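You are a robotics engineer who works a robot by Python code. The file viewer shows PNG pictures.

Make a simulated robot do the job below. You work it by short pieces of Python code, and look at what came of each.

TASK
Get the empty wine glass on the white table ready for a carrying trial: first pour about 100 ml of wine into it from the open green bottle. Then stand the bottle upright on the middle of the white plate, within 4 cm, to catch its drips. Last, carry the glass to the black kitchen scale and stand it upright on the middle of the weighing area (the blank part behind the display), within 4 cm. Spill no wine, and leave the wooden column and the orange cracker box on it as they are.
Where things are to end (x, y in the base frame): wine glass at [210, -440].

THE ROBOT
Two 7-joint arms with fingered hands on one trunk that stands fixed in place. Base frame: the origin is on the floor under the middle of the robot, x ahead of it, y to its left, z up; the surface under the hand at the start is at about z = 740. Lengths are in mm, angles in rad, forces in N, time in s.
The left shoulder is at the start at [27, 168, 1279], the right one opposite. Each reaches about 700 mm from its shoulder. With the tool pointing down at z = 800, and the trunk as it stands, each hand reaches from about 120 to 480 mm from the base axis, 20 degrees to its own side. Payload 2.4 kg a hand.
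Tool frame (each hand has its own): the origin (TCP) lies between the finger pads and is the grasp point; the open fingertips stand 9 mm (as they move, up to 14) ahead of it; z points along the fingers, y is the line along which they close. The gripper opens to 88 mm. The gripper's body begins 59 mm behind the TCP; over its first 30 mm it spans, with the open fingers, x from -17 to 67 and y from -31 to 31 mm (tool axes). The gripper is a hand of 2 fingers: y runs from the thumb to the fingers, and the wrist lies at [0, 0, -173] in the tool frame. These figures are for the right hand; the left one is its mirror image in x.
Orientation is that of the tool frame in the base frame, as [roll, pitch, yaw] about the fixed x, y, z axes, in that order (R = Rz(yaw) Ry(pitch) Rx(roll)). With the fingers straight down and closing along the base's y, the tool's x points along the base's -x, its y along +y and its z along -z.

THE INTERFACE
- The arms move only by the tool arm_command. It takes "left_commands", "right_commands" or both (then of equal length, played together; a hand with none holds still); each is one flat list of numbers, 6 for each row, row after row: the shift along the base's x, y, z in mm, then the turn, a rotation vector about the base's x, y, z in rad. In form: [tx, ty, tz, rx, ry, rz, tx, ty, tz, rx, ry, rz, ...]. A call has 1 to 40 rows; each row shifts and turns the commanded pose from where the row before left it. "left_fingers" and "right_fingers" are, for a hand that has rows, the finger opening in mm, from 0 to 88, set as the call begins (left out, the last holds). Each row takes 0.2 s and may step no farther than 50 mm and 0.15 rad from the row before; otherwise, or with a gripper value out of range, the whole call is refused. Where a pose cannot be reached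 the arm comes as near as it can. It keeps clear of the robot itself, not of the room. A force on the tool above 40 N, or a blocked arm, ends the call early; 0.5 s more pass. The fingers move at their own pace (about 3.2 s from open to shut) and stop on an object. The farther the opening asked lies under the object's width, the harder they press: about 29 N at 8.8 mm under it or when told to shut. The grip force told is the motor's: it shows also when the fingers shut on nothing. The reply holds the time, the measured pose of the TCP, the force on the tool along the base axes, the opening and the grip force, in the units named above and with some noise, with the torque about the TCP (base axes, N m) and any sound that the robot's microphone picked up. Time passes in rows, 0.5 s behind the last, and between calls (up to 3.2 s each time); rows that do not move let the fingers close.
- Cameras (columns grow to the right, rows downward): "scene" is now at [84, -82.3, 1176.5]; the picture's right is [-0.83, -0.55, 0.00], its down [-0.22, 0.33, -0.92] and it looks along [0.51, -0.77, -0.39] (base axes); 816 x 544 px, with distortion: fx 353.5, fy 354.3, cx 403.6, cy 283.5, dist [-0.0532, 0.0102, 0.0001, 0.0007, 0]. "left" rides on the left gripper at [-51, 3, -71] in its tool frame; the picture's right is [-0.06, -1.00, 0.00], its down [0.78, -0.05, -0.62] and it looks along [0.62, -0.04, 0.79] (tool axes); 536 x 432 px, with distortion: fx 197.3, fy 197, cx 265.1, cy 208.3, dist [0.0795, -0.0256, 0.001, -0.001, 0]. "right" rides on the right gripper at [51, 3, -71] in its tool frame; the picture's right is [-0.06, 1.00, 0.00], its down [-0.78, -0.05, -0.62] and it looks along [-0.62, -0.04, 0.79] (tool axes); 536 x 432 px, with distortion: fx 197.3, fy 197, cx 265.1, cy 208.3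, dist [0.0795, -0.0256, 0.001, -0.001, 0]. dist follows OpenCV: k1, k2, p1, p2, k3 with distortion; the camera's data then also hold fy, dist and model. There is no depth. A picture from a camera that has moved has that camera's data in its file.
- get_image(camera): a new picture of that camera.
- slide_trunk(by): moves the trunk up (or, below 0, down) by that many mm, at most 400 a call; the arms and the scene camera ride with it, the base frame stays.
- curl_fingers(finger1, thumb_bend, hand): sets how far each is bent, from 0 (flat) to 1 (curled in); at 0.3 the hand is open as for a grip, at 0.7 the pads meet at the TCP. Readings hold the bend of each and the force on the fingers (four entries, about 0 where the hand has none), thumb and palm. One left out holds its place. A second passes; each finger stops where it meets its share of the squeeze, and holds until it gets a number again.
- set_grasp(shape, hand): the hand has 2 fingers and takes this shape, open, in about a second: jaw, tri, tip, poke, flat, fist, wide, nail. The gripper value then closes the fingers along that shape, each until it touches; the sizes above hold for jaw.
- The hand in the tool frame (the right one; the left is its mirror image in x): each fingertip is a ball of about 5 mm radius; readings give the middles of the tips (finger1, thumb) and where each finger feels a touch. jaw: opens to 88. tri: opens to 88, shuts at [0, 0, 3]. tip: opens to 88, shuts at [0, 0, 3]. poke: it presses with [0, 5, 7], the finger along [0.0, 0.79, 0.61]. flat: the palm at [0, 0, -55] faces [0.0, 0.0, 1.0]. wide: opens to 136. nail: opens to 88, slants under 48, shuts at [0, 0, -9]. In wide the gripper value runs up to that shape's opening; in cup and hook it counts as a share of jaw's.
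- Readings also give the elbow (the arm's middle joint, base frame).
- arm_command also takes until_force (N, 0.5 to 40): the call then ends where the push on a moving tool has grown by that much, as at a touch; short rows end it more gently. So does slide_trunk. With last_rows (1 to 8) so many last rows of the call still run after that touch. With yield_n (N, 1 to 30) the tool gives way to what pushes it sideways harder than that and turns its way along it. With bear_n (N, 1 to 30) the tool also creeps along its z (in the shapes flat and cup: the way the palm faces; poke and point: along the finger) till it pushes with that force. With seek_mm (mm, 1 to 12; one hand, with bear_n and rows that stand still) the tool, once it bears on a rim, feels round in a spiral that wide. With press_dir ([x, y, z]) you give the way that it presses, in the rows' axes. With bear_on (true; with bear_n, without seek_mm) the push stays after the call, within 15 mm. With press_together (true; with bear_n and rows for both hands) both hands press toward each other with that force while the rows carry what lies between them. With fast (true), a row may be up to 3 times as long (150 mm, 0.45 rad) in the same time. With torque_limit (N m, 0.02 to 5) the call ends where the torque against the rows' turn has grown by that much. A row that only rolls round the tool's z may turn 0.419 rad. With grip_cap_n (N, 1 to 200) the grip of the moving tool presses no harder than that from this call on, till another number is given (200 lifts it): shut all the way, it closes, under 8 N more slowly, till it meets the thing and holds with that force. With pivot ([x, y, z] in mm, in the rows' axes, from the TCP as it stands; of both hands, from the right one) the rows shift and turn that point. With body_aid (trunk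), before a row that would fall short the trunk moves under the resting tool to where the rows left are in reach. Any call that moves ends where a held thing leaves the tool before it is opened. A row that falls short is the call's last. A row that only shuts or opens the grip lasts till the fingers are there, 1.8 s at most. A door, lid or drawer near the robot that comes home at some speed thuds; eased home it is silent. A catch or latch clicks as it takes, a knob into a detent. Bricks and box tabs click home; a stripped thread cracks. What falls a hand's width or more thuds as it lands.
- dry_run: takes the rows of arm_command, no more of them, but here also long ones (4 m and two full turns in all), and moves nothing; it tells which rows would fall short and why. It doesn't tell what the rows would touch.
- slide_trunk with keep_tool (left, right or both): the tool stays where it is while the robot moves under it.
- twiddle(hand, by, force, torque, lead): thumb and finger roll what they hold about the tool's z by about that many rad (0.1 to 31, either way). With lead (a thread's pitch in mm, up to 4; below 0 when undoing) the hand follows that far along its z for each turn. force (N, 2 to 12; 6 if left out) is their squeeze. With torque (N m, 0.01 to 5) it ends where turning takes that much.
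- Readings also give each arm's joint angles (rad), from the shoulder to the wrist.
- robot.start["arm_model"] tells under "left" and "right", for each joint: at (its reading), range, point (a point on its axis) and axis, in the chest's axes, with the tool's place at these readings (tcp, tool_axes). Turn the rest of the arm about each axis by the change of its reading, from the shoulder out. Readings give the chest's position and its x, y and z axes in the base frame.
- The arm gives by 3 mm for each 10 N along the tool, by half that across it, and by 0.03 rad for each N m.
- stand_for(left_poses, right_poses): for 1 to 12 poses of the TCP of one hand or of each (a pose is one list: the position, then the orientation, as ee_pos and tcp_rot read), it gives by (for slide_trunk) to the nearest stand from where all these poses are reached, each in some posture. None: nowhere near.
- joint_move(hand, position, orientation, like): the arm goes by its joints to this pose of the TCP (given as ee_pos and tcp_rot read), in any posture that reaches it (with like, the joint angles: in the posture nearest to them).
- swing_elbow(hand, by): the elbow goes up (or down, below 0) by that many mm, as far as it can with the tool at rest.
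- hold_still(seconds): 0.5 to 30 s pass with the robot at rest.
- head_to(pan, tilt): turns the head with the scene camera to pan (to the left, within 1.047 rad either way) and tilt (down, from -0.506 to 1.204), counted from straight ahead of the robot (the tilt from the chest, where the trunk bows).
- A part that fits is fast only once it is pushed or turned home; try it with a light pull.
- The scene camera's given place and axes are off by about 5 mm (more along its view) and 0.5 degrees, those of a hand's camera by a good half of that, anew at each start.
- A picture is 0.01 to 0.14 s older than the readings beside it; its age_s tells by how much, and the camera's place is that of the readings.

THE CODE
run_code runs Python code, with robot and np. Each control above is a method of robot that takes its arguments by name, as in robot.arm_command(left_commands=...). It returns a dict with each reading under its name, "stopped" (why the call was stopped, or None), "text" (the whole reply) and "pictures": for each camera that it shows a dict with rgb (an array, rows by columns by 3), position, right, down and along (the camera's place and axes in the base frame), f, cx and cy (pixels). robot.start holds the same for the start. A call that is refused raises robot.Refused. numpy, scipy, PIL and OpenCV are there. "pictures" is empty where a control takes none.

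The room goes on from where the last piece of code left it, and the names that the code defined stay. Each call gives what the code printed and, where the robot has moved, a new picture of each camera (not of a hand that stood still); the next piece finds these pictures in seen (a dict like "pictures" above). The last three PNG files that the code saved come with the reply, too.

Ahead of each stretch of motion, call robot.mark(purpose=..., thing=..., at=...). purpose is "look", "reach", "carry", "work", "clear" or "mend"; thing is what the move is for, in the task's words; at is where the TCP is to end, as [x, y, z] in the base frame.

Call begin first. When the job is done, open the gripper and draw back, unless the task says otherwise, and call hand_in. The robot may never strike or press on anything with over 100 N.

Request:
begin()

```text
The code runs in /workdir/runs/start0.
clock: 0.0
left_ee_pos: [351.6, -68.2, 1270.9]
left_tcp_rot: [3.139, -0.002, 3.141]
left_ft_force: [-0.2, -0.1, 0.1]
left_moment: [0.01, 0.01, 0.03]
left_gripper_width: 87.9
left_grip_force: 0.1
left_shape: jaw
left_bend: [0.3, 0.3]
left_finger forces: [0.0, 0.0, 0.0, 0.0, 0.0, 0.0]
left_fingertips: [[-0.5, 49.5, 3.0], [-0.3, -50.1, 2.5]]
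left_joint angles: [1.826, 0.061, -1.234, 1.421, -1.388, 1.944, -0.138]
left_elbow: [289.9, 160.2, 1349.3]
right_ee_pos: [311.8, -372.4, 1220.1]
right_tcp_rot: [3.141, -0.002, -3.14]
right_ft_force: [0.0, 0.6, 0.3]
right_moment: [-0.02, 0.01, 0.02]
right_gripper_width: 88.1
right_grip_force: 0.1
right_shape: jaw
right_bend: [0.3, 0.3]
right_finger forces: [0.0, 0.1, 0.0, 0.1, 0.0, 0.1]
right_fingertips: [[0.0, 49.5, 4.0], [-0.3, -48.8, 3.1]]
right_joint angles: [1.473, 1.424, -0.998, 1.808, -1.48, 2.011, 1.967]
right_elbow: [89.4, -432.3, 1286.5]
trunk travel left (down, up): [-508.0, 342.0]
chest position: [10.1, -2.1, 1278.9]
chest axes: [[0.9995, 0.0003, -0.0309], [-0.0002, 1.0, 0.0019], [0.0309, -0.0019, 0.9995]]
head pan, tilt: [-0.988, 0.4]
at 0 s; pictures: scene, right, left
```

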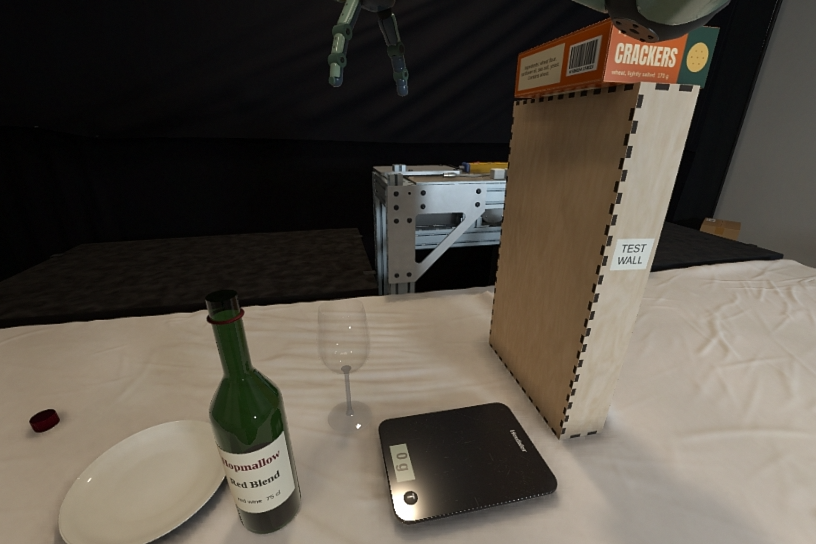

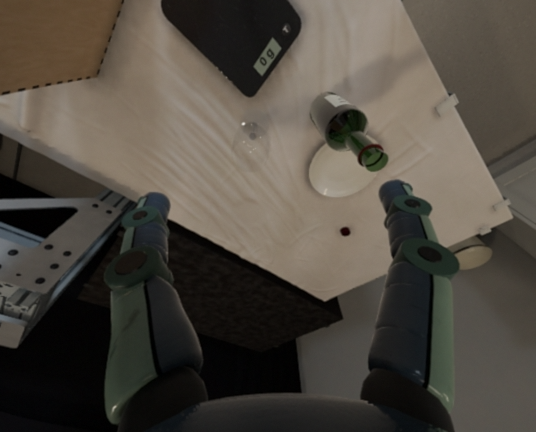

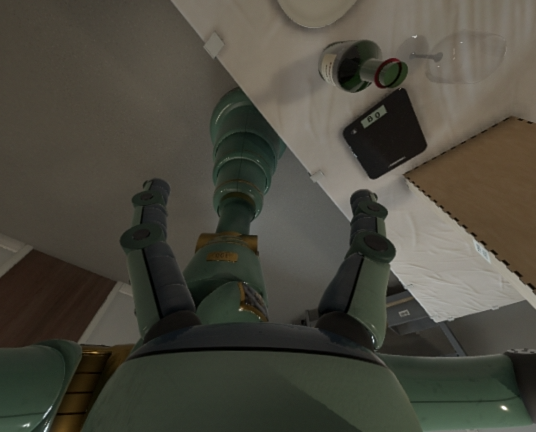

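```python
import cv2, json
from PIL import Image
S=robot.start
print(S.keys())
for k,p in S['pictures'].items():
    print(k,{a:(b if a!='rgb' else b.shape) for a,b in p.items()})
print(S['arm_model'])
def save(p,name,box=None,s=2,gain=1.0):
    im=p['rgb'] if isinstance(p,dict) else p
    if box: im=im[box[1]:box[3],box[0]:box[2]]
    im=cv2.resize(im,None,fx=s,fy=s,interpolation=cv2.INTER_CUBIC)
    im=np.clip(im.astype(float)*gain,0,255).astype(np.uint8)
    Image.fromarray(im).save(name)
P0=S['pictures']
save(P0['scene'],'s.png',s=2,gain=1.3)
save(P0['right'],'r.png',s=3,gain=1.3)
save(P0['left'],'l.png',s=3,gain=1.3)
```

```text
dict_keys(['stopped', 'text', 'clock', 'left_ee_pos', 'left_tcp_rot', 'left_ft_force', 'left_moment', 'left_gripper_width', 'left_grip_force', 'left_shape', 'left_bend', 'left_finger forces', 'left_fingertips', 'left_joint angles', 'left_elbow', 'right_ee_pos', 'right_tcp_rot', 'right_ft_force', 'right_moment', 'right_gripper_width', 'right_grip_force', 'right_shape', 'right_bend', 'right_finger forces', 'right_fingertips', 'right_joint angles', 'right_elbow', 'trunk travel left (down, up)', 'chest position', 'chest axes', 'head pan, tilt', 'pictures', 'arm_model'])
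scene {'position': array([  84. ,  -82.3, 1176.5]), 'right': array([-0.835 , -0.5502,  0.0015]), 'down': array([-0.2167,  0.3264, -0.9201]), 'along': array([ 0.5058, -0.7686, -0.3917]), 'f': 353.5, 'cx': 403.6, 'cy': 283.5, 'fy': 354.3, 'dist': array([-0.0532,  0.0102,  0.0001,  0.0007,  0.    ]), 'model': 'radial', 'age_s': 0.042, 'rgb': (544, 816, 3)}
right {'position': array([ 263.1, -369.6, 1292. ]), 'right': array([5.830e-02, 9.983e-01, 1.000e-04]), 'down': array([ 0.7864, -0.046 ,  0.6159]), 'along': array([ 0.6148, -0.0358, -0.7879]), 'f': 197.3, 'cx': 265.1, 'cy': 208.3, 'fy': 197.0, 'dist': array([ 0.0795, -0.0256,  0.001 , -0.001 ,  0.    ]), 'model': 'radial', 'age_s': 0.053, 'rgb': (432, 536, 3)}
left {'position': array([ 402.3,  -66.7, 1340.7]), 'right': array([ 0.0642, -0.9979, -0.0012]), 'down': array([-0.7843, -0.0511,  0.6183]), 'along': array([-0.6171, -0.0387, -0.7859]), 'f': 197.3, 'cx': 265.1, 'cy': 208.3, 'fy': 197.0, 'dist': array([ 0.0795, -0.0256,  0.001 , -0.001 ,  0.    ]), 'model': 'radial', 'age_s': 0.032, 'rgb': (432, 536, 3)}
{'left': {'at': [1.82544, 0.06178, -1.23342, 1.4214, -1.38701, 1.94377, -0.13753], 'range': [[-1.15192, 2.96706], [-0.40143, 2.56563], [-2.56563, 2.56563], [0.03491, 2.51327], [-2.86234, 2.86234], [-2.00713, 2.00713], [-3.00197, 3.00197]], 'point': [[16.2, 106.2, 0.1], [16.2, 170.2, 0.0], [94.5, 175.3, 20.6], [276.4, 161.2, 78.0], [312.0, 93.2, 113.1], [331.7, -63.2, 176.1], [333.5, -63.4, 121.1]], 'axis': [[-0.0001, -1.0, 0.0019], [-0.2548, 0.0018, 0.967], [-0.9652, -0.0623, -0.2542], [0.2602, -0.3322, -0.9066], [-0.1159, 0.9214, -0.3709], [0.99, 0.1375, 0.0321], [-0.0328, 0.0027, 0.9995]], 'slides': [False, False, False, False, False, False, False], 'tcp': [337.3, -63.7, 3.1], 'tool_axes': [[-0.9995, -0.0004, -0.0328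], [-0.0003, 1.0, -0.0027], [0.0328, -0.0027, -0.9995]]}, 'right': {'at': [1.47288, 1.42454, -0.99763, 1.80764, -1.48021, 2.01044, 1.96699], 'range': [[-1.15192, 2.96706], [-0.40143, 2.56563], [-2.56563, 2.56563], [0.03491, 2.51327], [-2.86234, 2.86234], [-2.00713, 2.00713], [-3.00197, 3.00197]], 'point': [[16.2, -101.3, 0.5], [16.2, -165.4, 0.6], [27.9, -245.7, -0.3], [79.5, -429.5, 10.1], [154.6, -427.0, 48.7], [293.8, -367.3, 125.2], [295.6, -367.5, 70.2]], 'axis': [[-0.0001, -1.0, 0.0019], [-0.0948, -0.0019, -0.9955], [0.1451, -0.9893, -0.0119], [-0.4544, -0.0774, 0.8874], [0.8203, 0.3521, 0.4507], [-0.387, 0.922, -0.0159], [0.032, -0.0038, -0.9995]], 'slides': [False, False, False, False, False, False, False], 'tcp': [299.4, -367.9, -47.8], 'tool_axes': [[-0.9995, -0.0016, -0.032], [-0.0015, 1.0, -0.0038], [0.032, -0.0038, -0.9995]]}}
at 0 s; pictures: s.png, r.png, l.png
```

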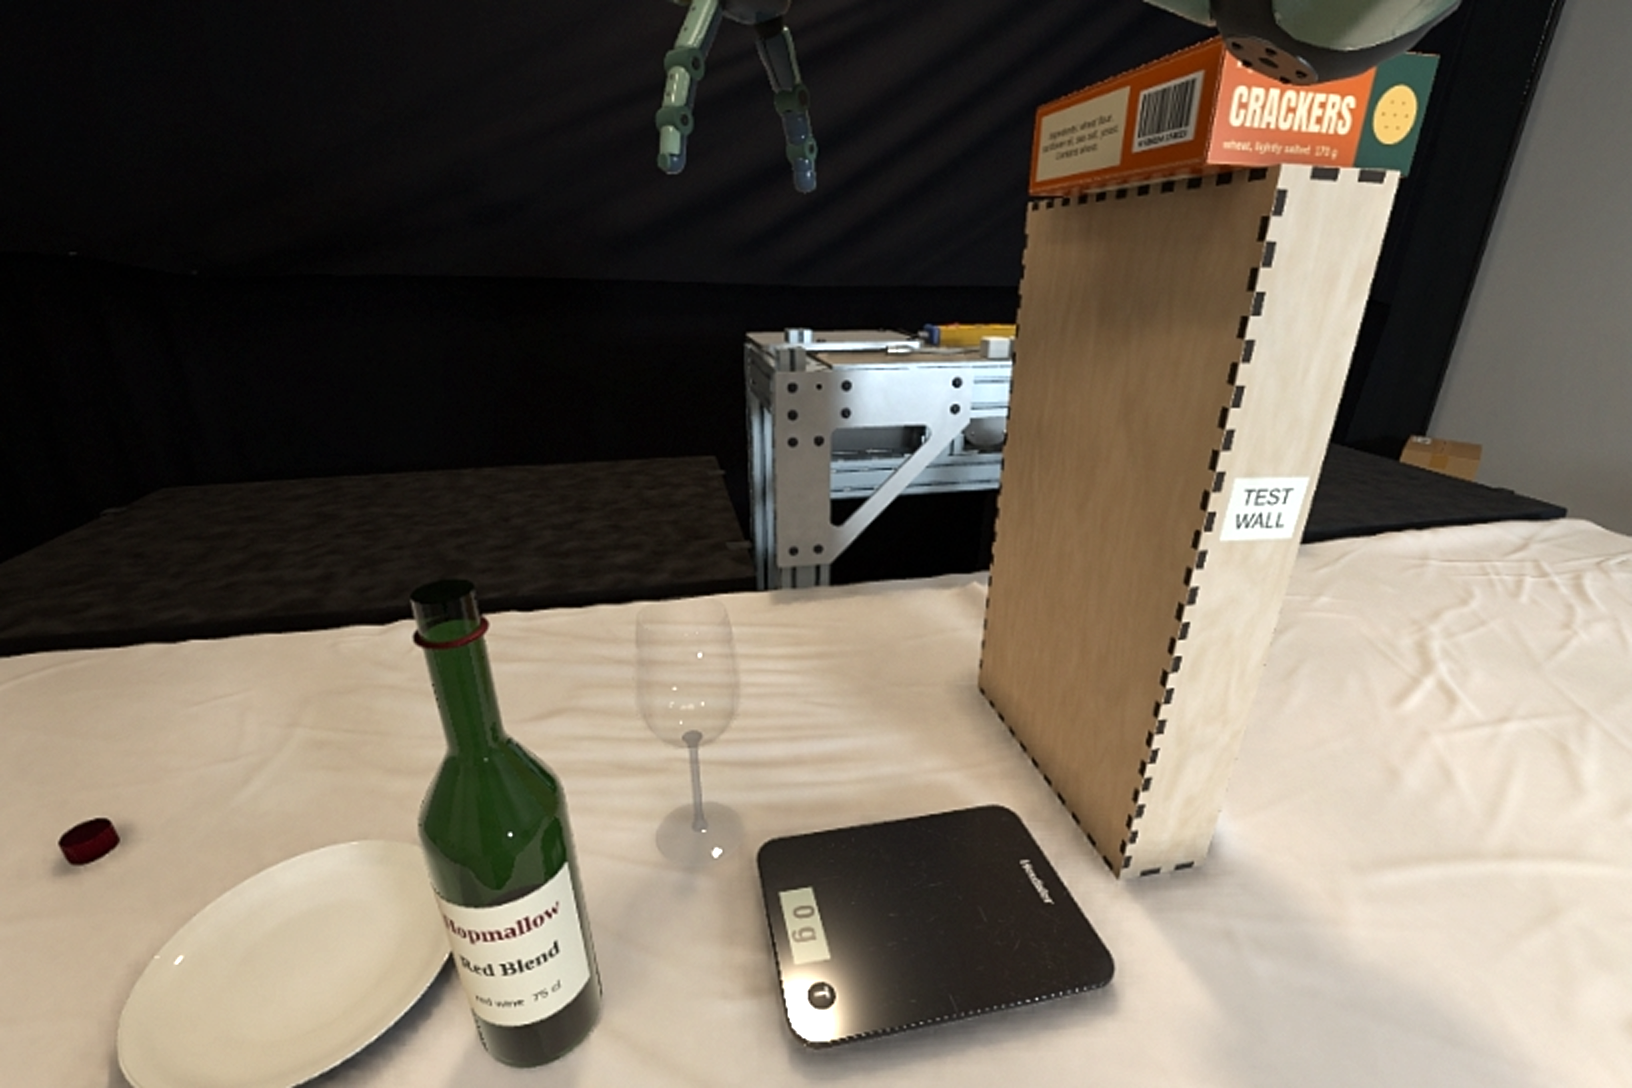

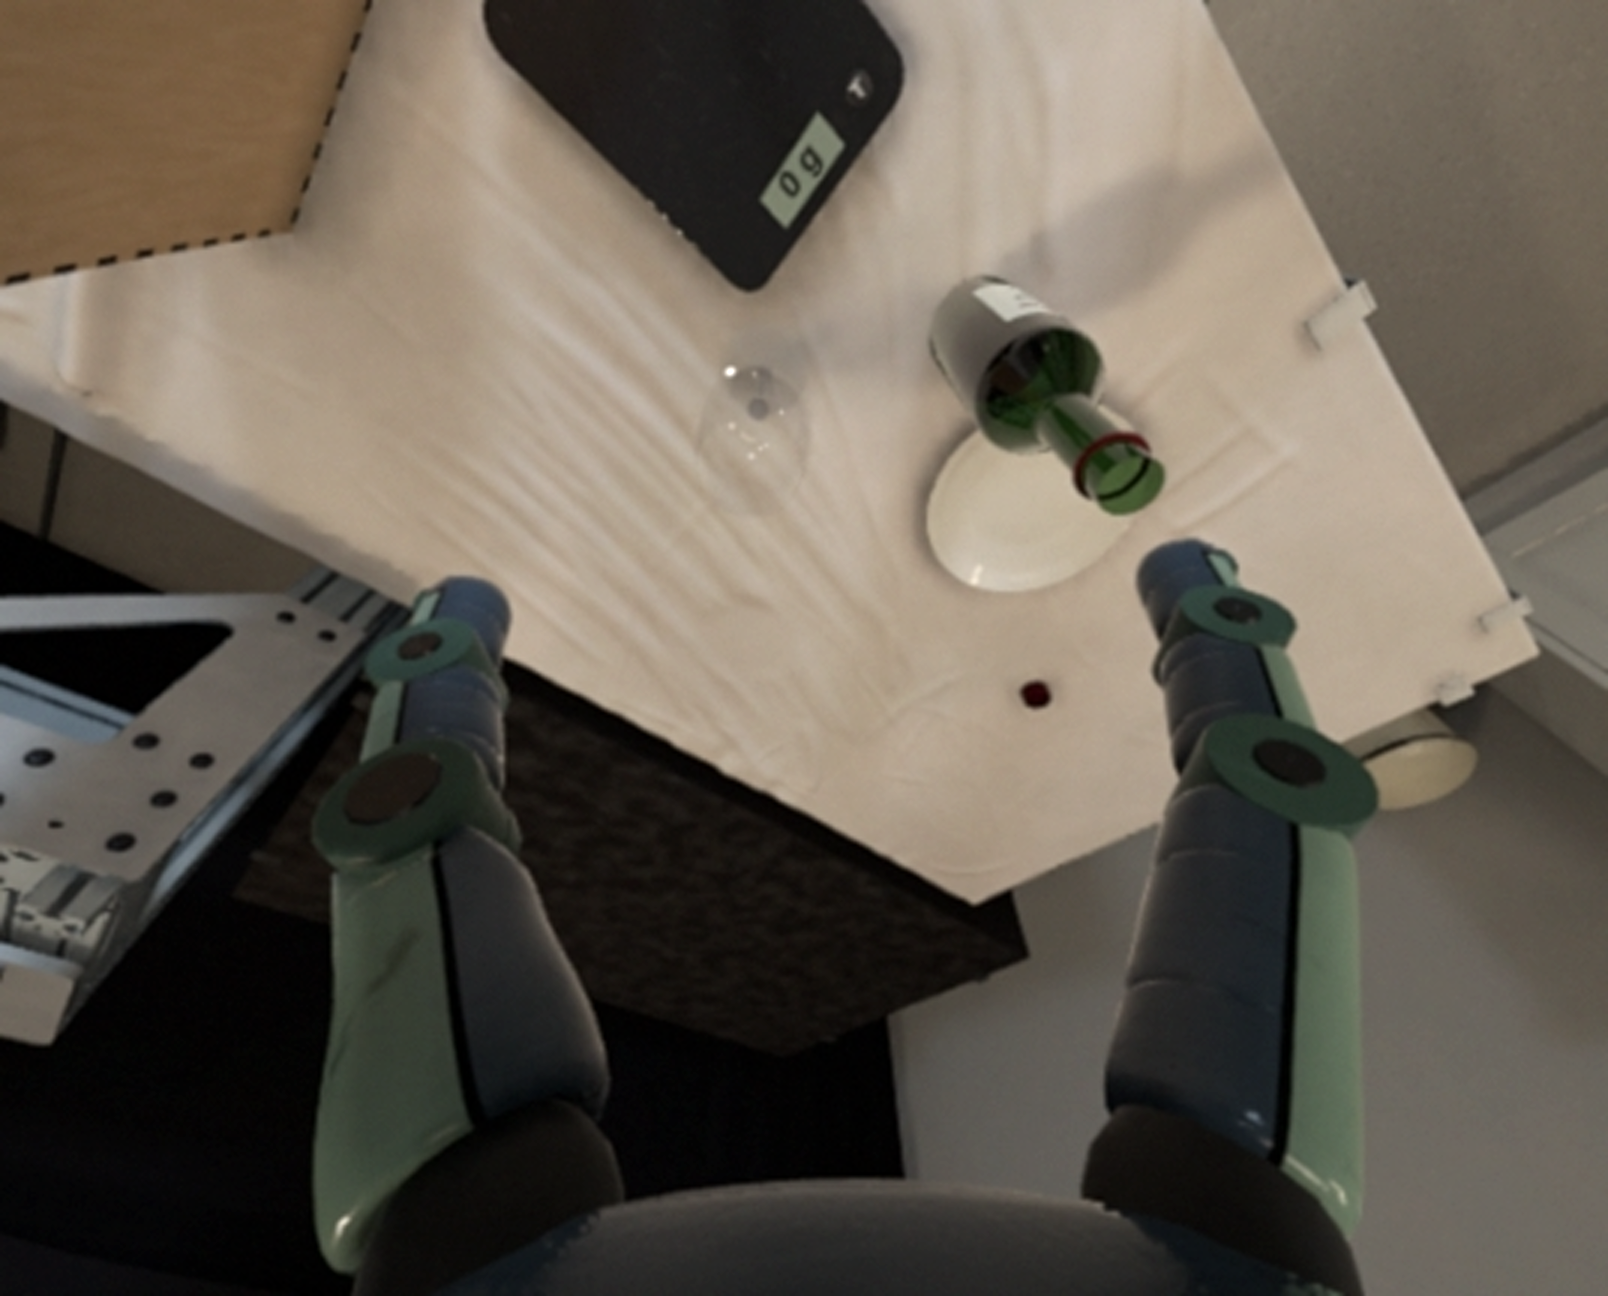

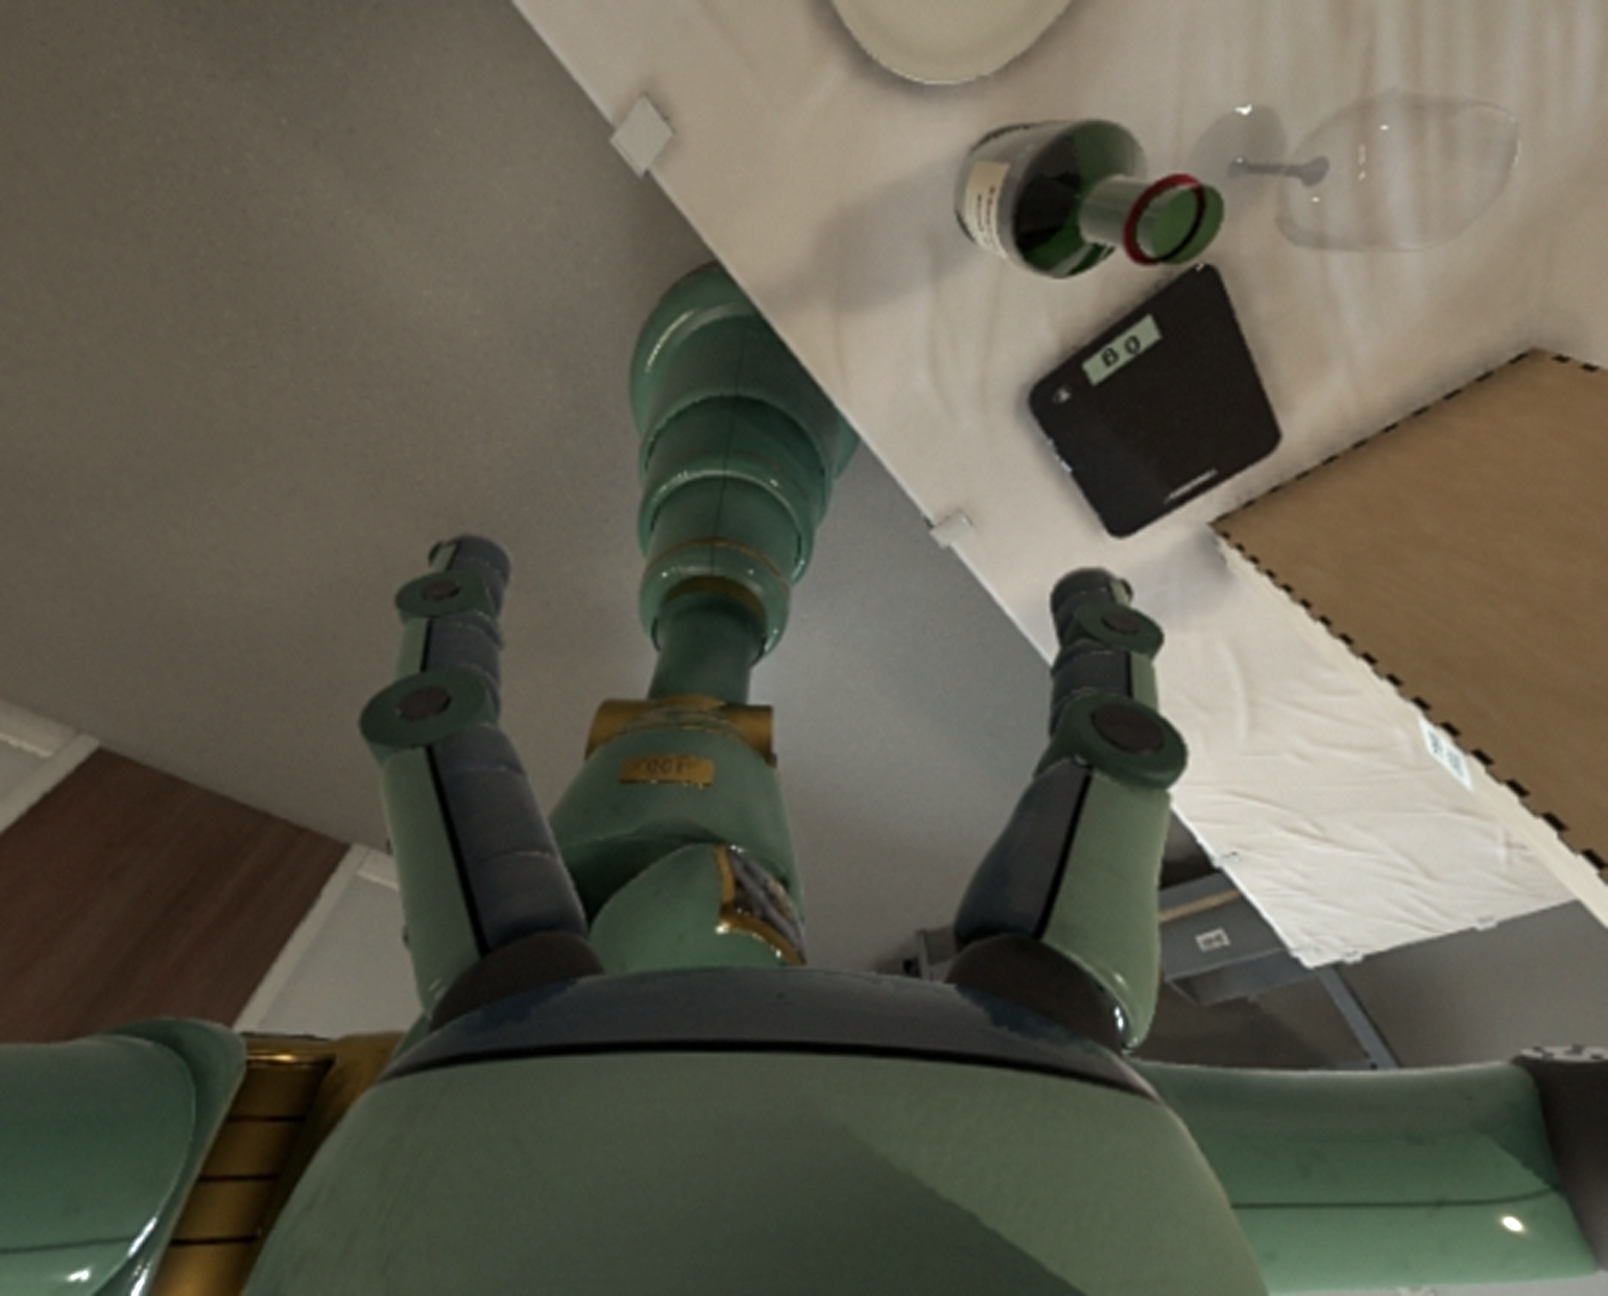

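```python
from scipy.spatial.transform import Rotation as Rot
from scipy.optimize import least_squares
np.set_printoptions(precision=3,suppress=True,linewidth=160)
def K(p): return np.array([[p['f'],0,p['cx']],[0,p.get('fy',p['f']),p['cy']],[0,0,1.]])
def Rc(p): return np.array([p['right'],p['down'],p['along']],float)
def ray(p,u,v):
    x=cv2.undistortPointsIter(np.array([[[u,v]]],float),K(p),np.array(p['dist'],float),None,None,(3,100,1e-9))[0,0]
    d=Rc(p).T@np.array([x[0],x[1],1]); return np.array(p['position'],float),d/np.linalg.norm(d)
def proj(p,X):
    X=np.atleast_2d(np.array(X,float)); c=(X-p['position'])@Rc(p).T
    return cv2.projectPoints(c,np.zeros(3),np.zeros(3),K(p),np.array(p['dist'],float))[0][:,0]
def onz(p,u,v,z):
    o,d=ray(p,u,v); return o+d*(z-o[2])/d[2]
def tri(*obs):
    A=np.zeros((3,3));b=np.zeros(3);rs=[]
    for p,u,v in obs:
        o,d=ray(p,u,v);M=np.eye(3)-np.outer(d,d);A+=M;b+=M@o;rs.append((o,M))
    X=np.linalg.solve(A,b); return X,np.array([np.linalg.norm(M@(X-o)) for o,M in rs])
s,r,l=P0['scene'],P0['right'],P0['left']
def S2(u,v): return (s,(u+.5)/2-.5,(v+.5)/2-.5)
def R3(u,v): return (r,(u+.5)/3-.5,(v+.5)/3-.5)
def L3(u,v): return (l,(u+.5)/3-.5,(v+.5)/3-.5)
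print('T button',tri(S2(821,995),R3(858,88),L3(1061,394)))
print('cap',tri(S2(89,840),R3(1036,694)))
print('bottle mouth',tri(S2(443,591),R3(1131,484),L3(1183,222)))
print('bottle ring',tri(S2(451,631),R3(1113,467),L3(1166,219)))
print('glass stem top',tri(S2(692,738),R3(758,407),L3(1316,170)))
print('glass stem bot',tri(S2(700,828),R3(757,377),L3(1238,166)))
print('col near bottom',tri(S2(1119,879),L3(1210,523)))
print('col far bottom',tri(S2(979,688),R3(293,232),L3(1535,348)))
for z in (740,):
    print('col 3rd',onz(*S2(1207,868),z), onz(*S2(1119,879),z),onz(*S2(979,688),z))
print('disp',tri(S2(779,892),R3(783,229),L3(1150,315)),tri(S2(812,886),R3(760,201),L3(1162,337)),tri(S2(830,958),R3(821,113),L3(1093,385)),tri(S2(795,964),R3(845,144),L3(1082,364)))
save(s,'s1.png',(180,270,420,544),5,1.3)
save(s,'s2.png',(290,280,400,450),8,1.3)
save(l,'l1.png',(300,10,536,110),7,1.5)
```

```text
T button (array([ 237.98 , -327.87 ,  763.001]), array([3.701, 0.99 , 3.92 ]))
cap (array([ 800.038, -105.535,  760.452]), array([1.504, 1.504]))
bottle mouth (array([ 385.836, -229.081, 1040.402]), array([4.173, 2.067, 3.258]))
bottle ring (array([ 385.742, -229.573, 1021.075]), array([3.454, 2.686, 1.512]))
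glass stem top (array([ 406.201, -406.16 ,  840.625]), array([2.798, 0.545, 3.032]))
glass stem bot (array([ 408.976, -410.693,  745.41 ]), array([2.148, 3.113, 4.631]))
col near bottom (array([ 103.767, -545.945,  742.655]), array([4.166, 4.166]))
col far bottom (array([ 294.221, -745.932,  742.499]), array([3.72 , 2.214, 4.828]))
col 3rd [  44.631 -604.025  740.   ] [ 102.558 -554.575  740.   ] [ 295.437 -756.161  740.   ]
disp (array([ 306.881, -380.893,  761.052]), array([2.913, 1.005, 3.644])) (array([ 289.943, -397.032,  762.908]), array([3.3  , 0.537, 2.978])) (array([ 247.526, -352.731,  764.   ]), array([3.662, 0.693, 3.204])) (array([ 264.247, -336.875,  762.923]), array([3.853, 0.879, 3.632]))
at 0 s; pictures: s1.png, s2.png, l1.png
```

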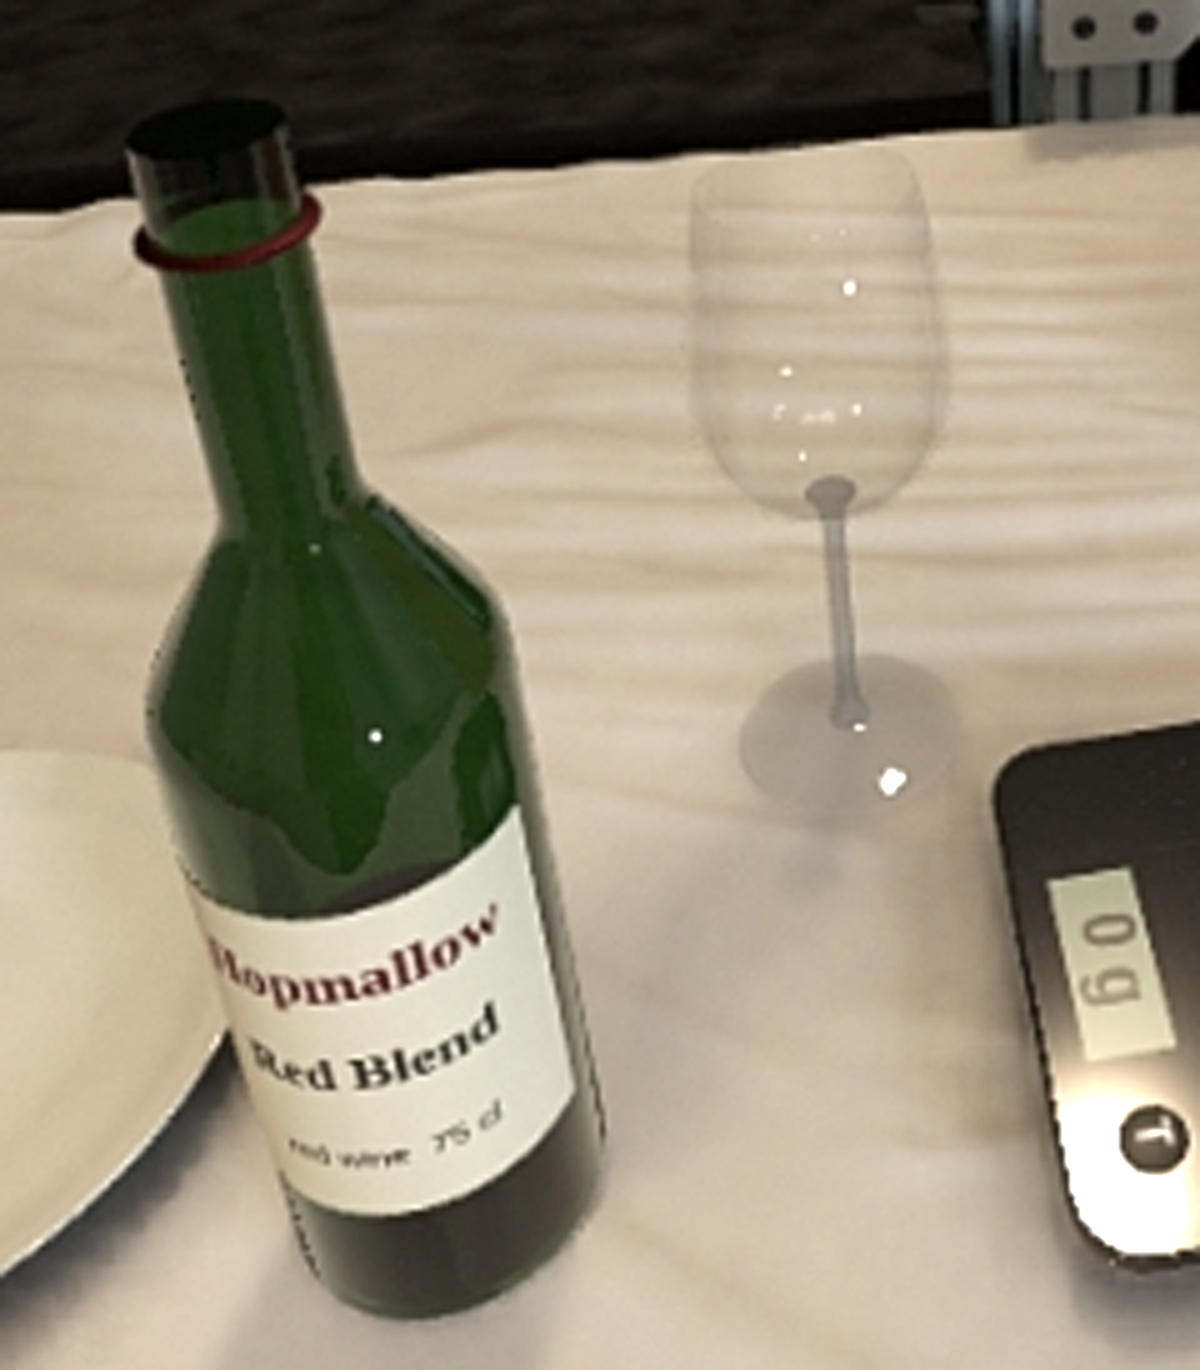

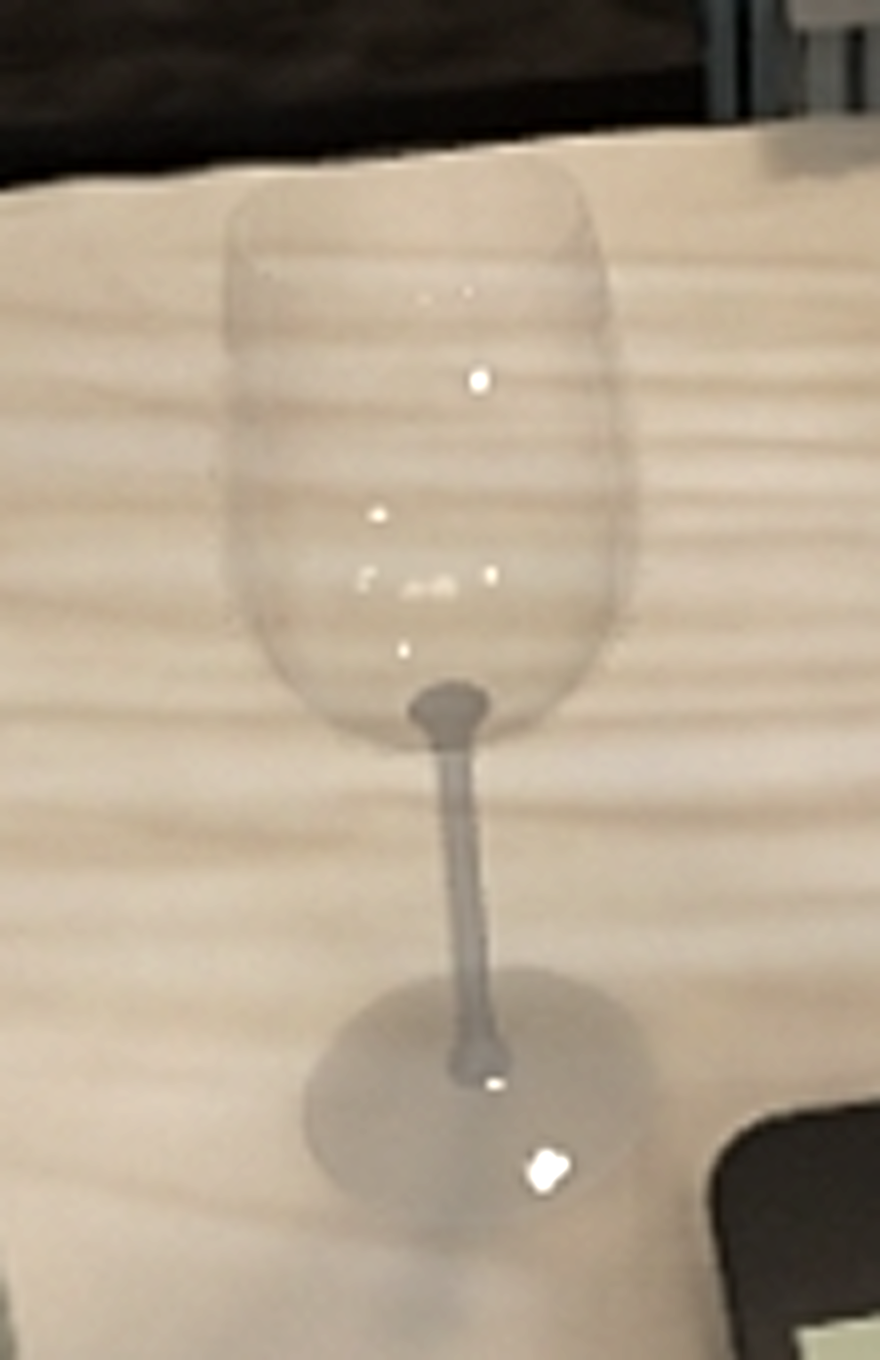

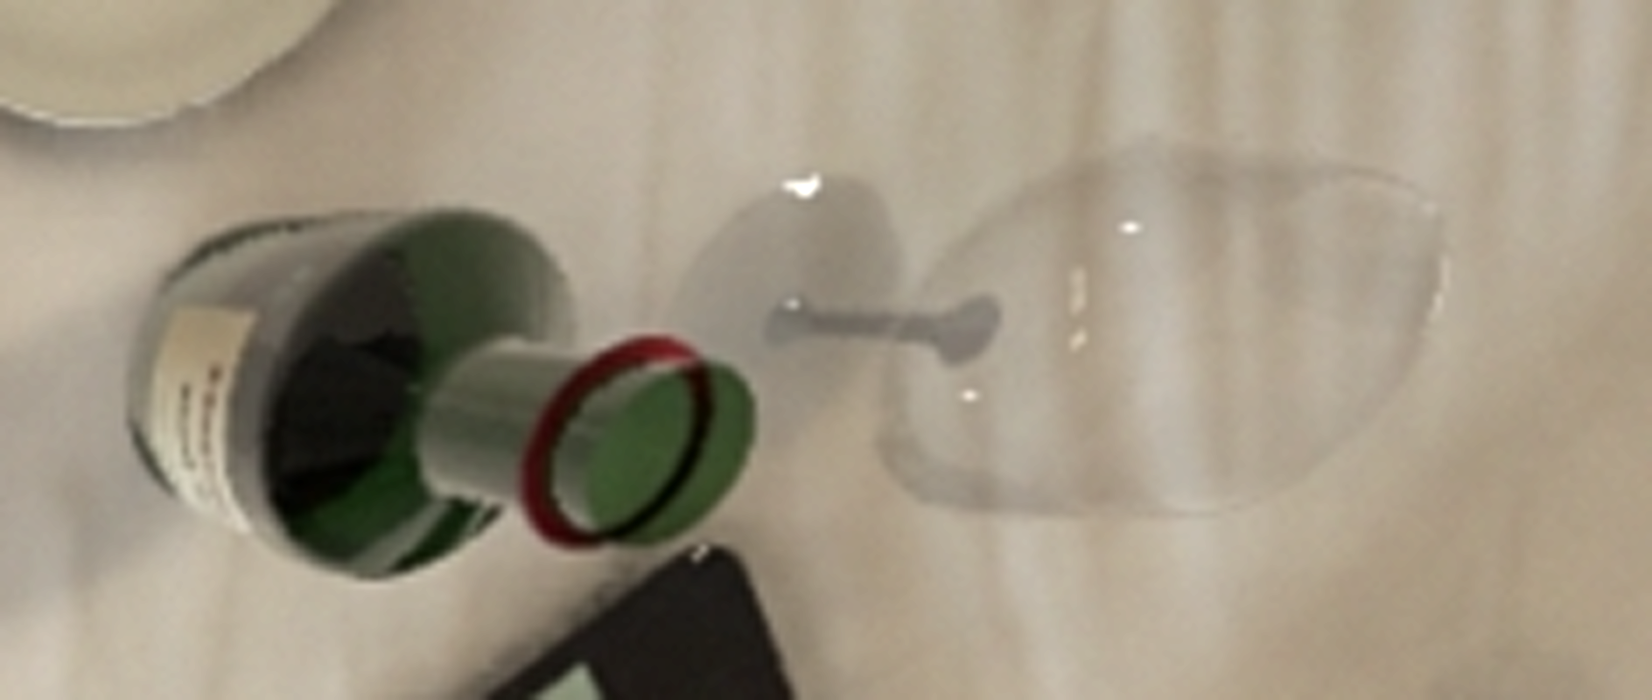

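```python
def avg(cam,n=6):
    ps=[robot.get_image(camera=cam)['pictures'][cam] for i in range(n)]
    p=dict(ps[-1]); p['f32']=np.mean([q['rgb'].astype(float) for q in ps],0); p['rgb']=p['f32'].round().astype(np.uint8)
    for k in('position','right','down','along'): p[k]=np.mean([q[k] for q in ps],0)
    return p
A0={c:avg(c) for c in('scene','right','left')}
for c in A0: print(c,A0[c]['position'],A0[c]['along'],A0[c]['right'])
def zoom(p,name,box,s=8,pts=None,grid=10,lo=1,hi=99):
    im=p.get('f32',p['rgb']).astype(np.float32)[box[1]:box[3],box[0]:box[2]]
    a,b=np.percentile(im,lo),np.percentile(im,hi)
    im=cv2.resize((im-a)/(b-a)*255,None,fx=s,fy=s,interpolation=cv2.INTER_CUBIC)
    im=np.ascontiguousarray(np.clip(im,0,255).astype(np.uint8))
    if grid:
        for u in range(-(-box[0]//grid)*grid,box[2],grid):
            x=int((u-box[0]+.5)*s); cv2.line(im,(x,0),(x,8),(255,255,0),1); cv2.putText(im,str(u),(x-12,20),0,0.4,(255,255,0),1)
        for v in range(-(-box[1]//grid)*grid,box[3],grid):
            y=int((v-box[1]+.5)*s); cv2.line(im,(0,y),(8,y),(255,255,0),1); cv2.putText(im,str(v),(10,y+4),0,0.4,(255,255,0),1)
    if pts is not None:
        for u,v in pts:
            if abs(u)<5000 and abs(v)<5000: cv2.circle(im,(int((u-box[0]+.5)*s),int((v-box[1]+.5)*s)),1,(0,255,255),-1)
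    Image.fromarray(im).save(name)
zoom(A0['scene'],'a.png',(300,285,390,445),8,lo=18)
zoom(A0['scene'],'b.png',(310,0,430,110),8)
zoom(A0['right'],'c.png',(215,85,400,205),8)
```

```text
scene [  84.   -82.3 1176.5] [ 0.506 -0.769 -0.392] [-0.835 -0.55   0.001]
right [ 263.1 -369.6 1292. ] [ 0.615 -0.036 -0.788] [0.058 0.998 0.   ]
left [ 402.3  -66.7 1340.7] [-0.617 -0.039 -0.786] [ 0.064 -0.998 -0.001]
at 0 s; pictures: a.png, b.png, c.png
```

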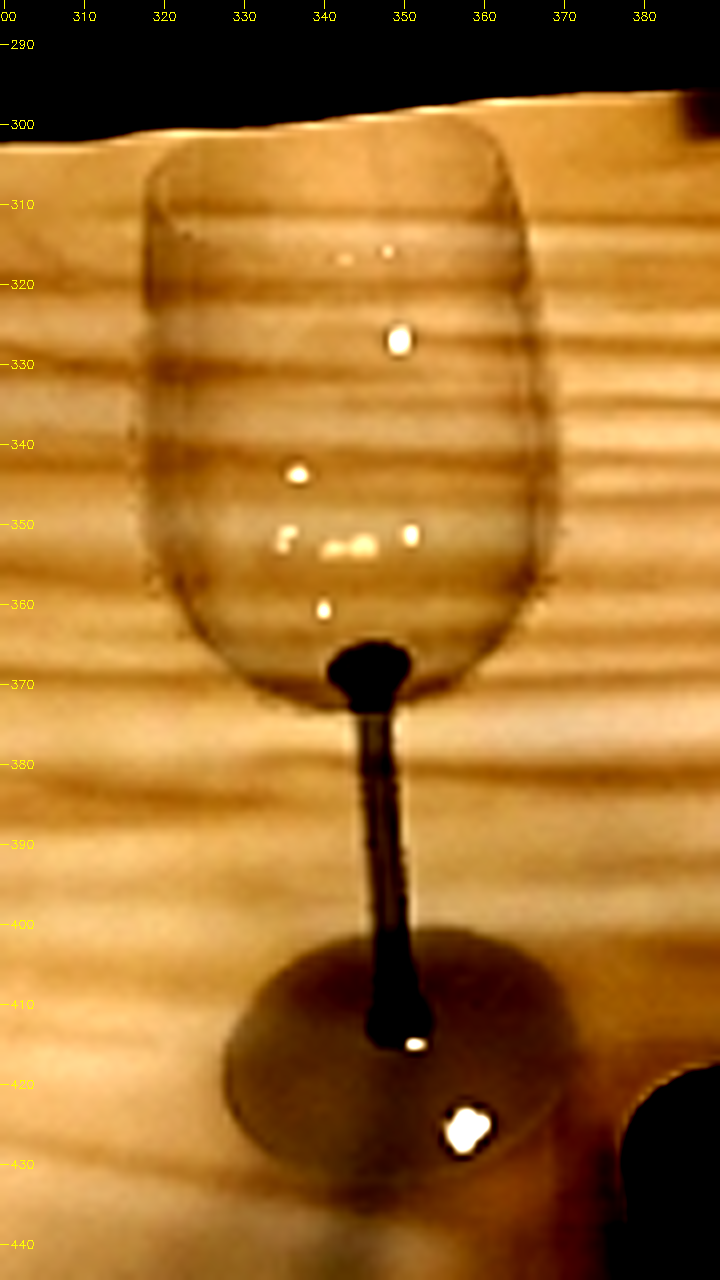

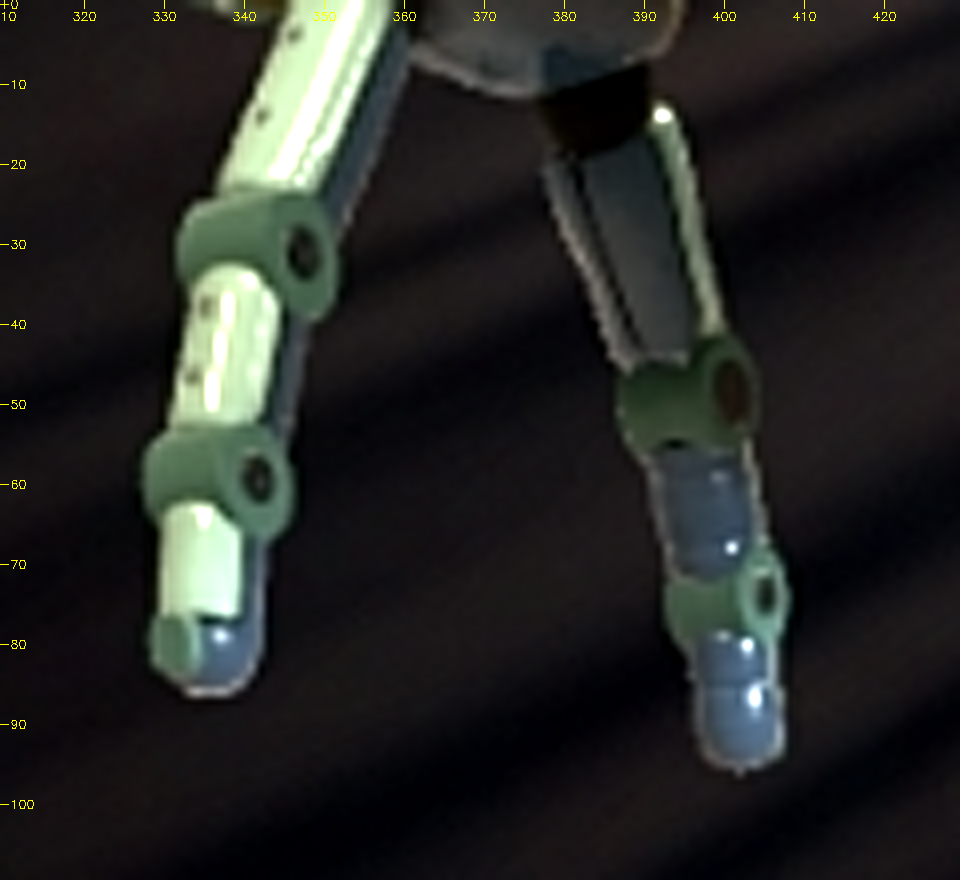

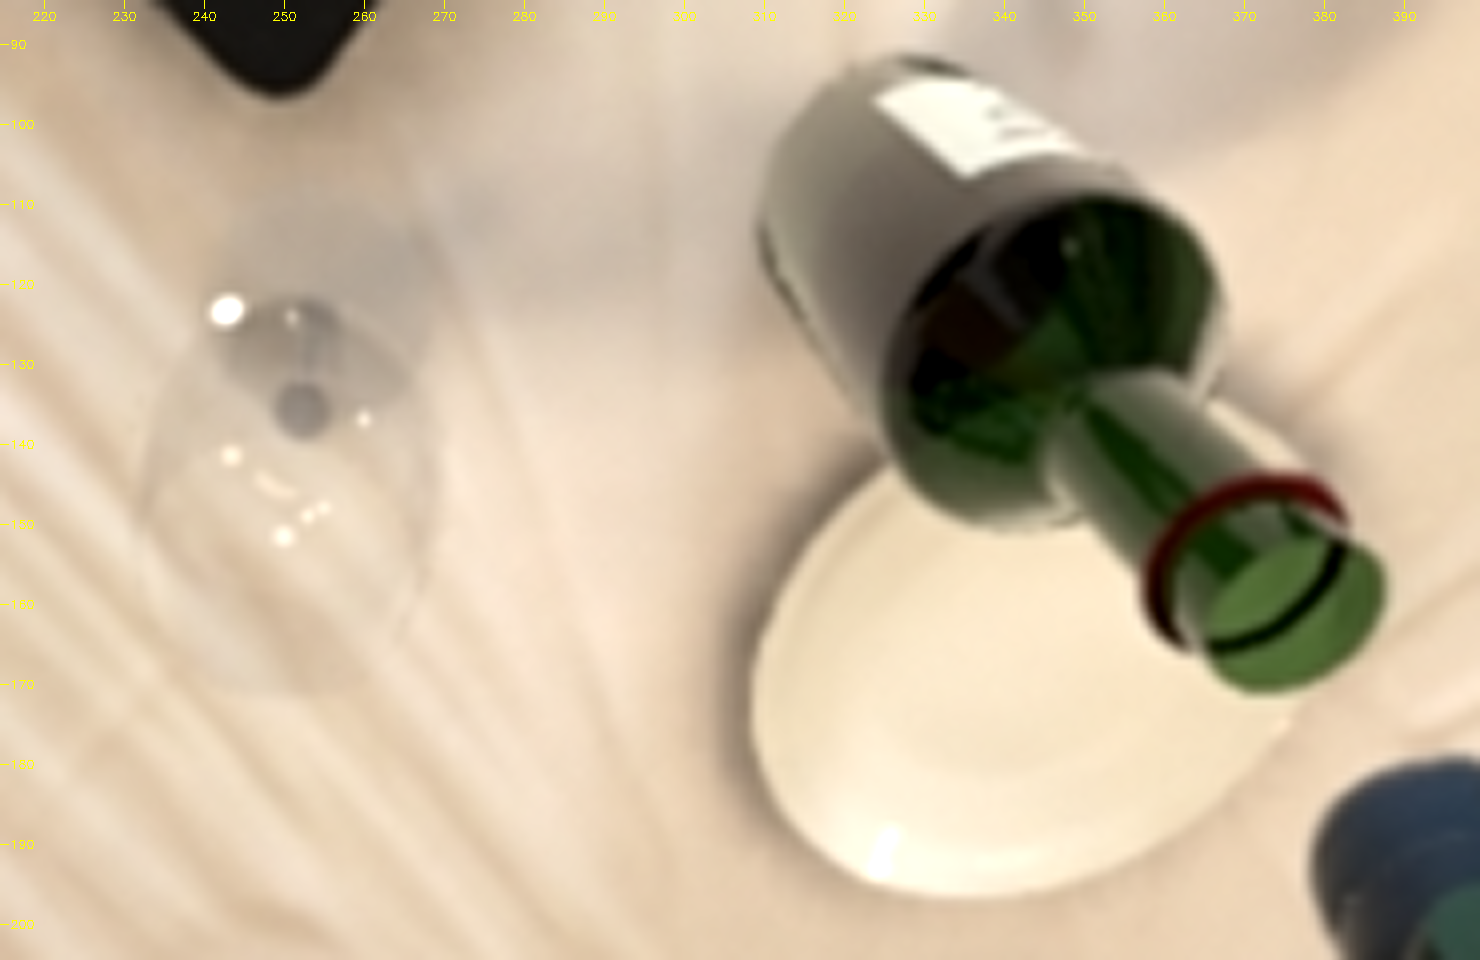

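```python
def pose(rd,h): return np.array(rd[h+'_ee_pos'],float),Rot.from_euler('xyz',rd[h+'_tcp_rot']).as_matrix()
pr,Rr=pose(S,'right'); pl,Rl=pose(S,'left')
tips=np.array([[0,49.3,3.2],[0,-49.6,3.]])
s,r,l=A0['scene'],A0['right'],A0['left']
print(proj(s,pr+tips@Rr.T),proj(r,pr+tips@Rr.T),proj(l,pl+tips@Rl.T))
zoom(s,'a.png',(370,330,620,535),6)
zoom(l,'b.png',(310,25,536,215),7)
zoom(r,'c.png',(90,0,420,235),5)
```

```text
[[333.475  81.718]
 [400.477  92.25 ]] [[378.713 184.986]
 [155.241 196.429]] [[146.259 190.294]
 [371.16  202.397]]
at 0 s; pictures: a.png, b.png, c.png
```

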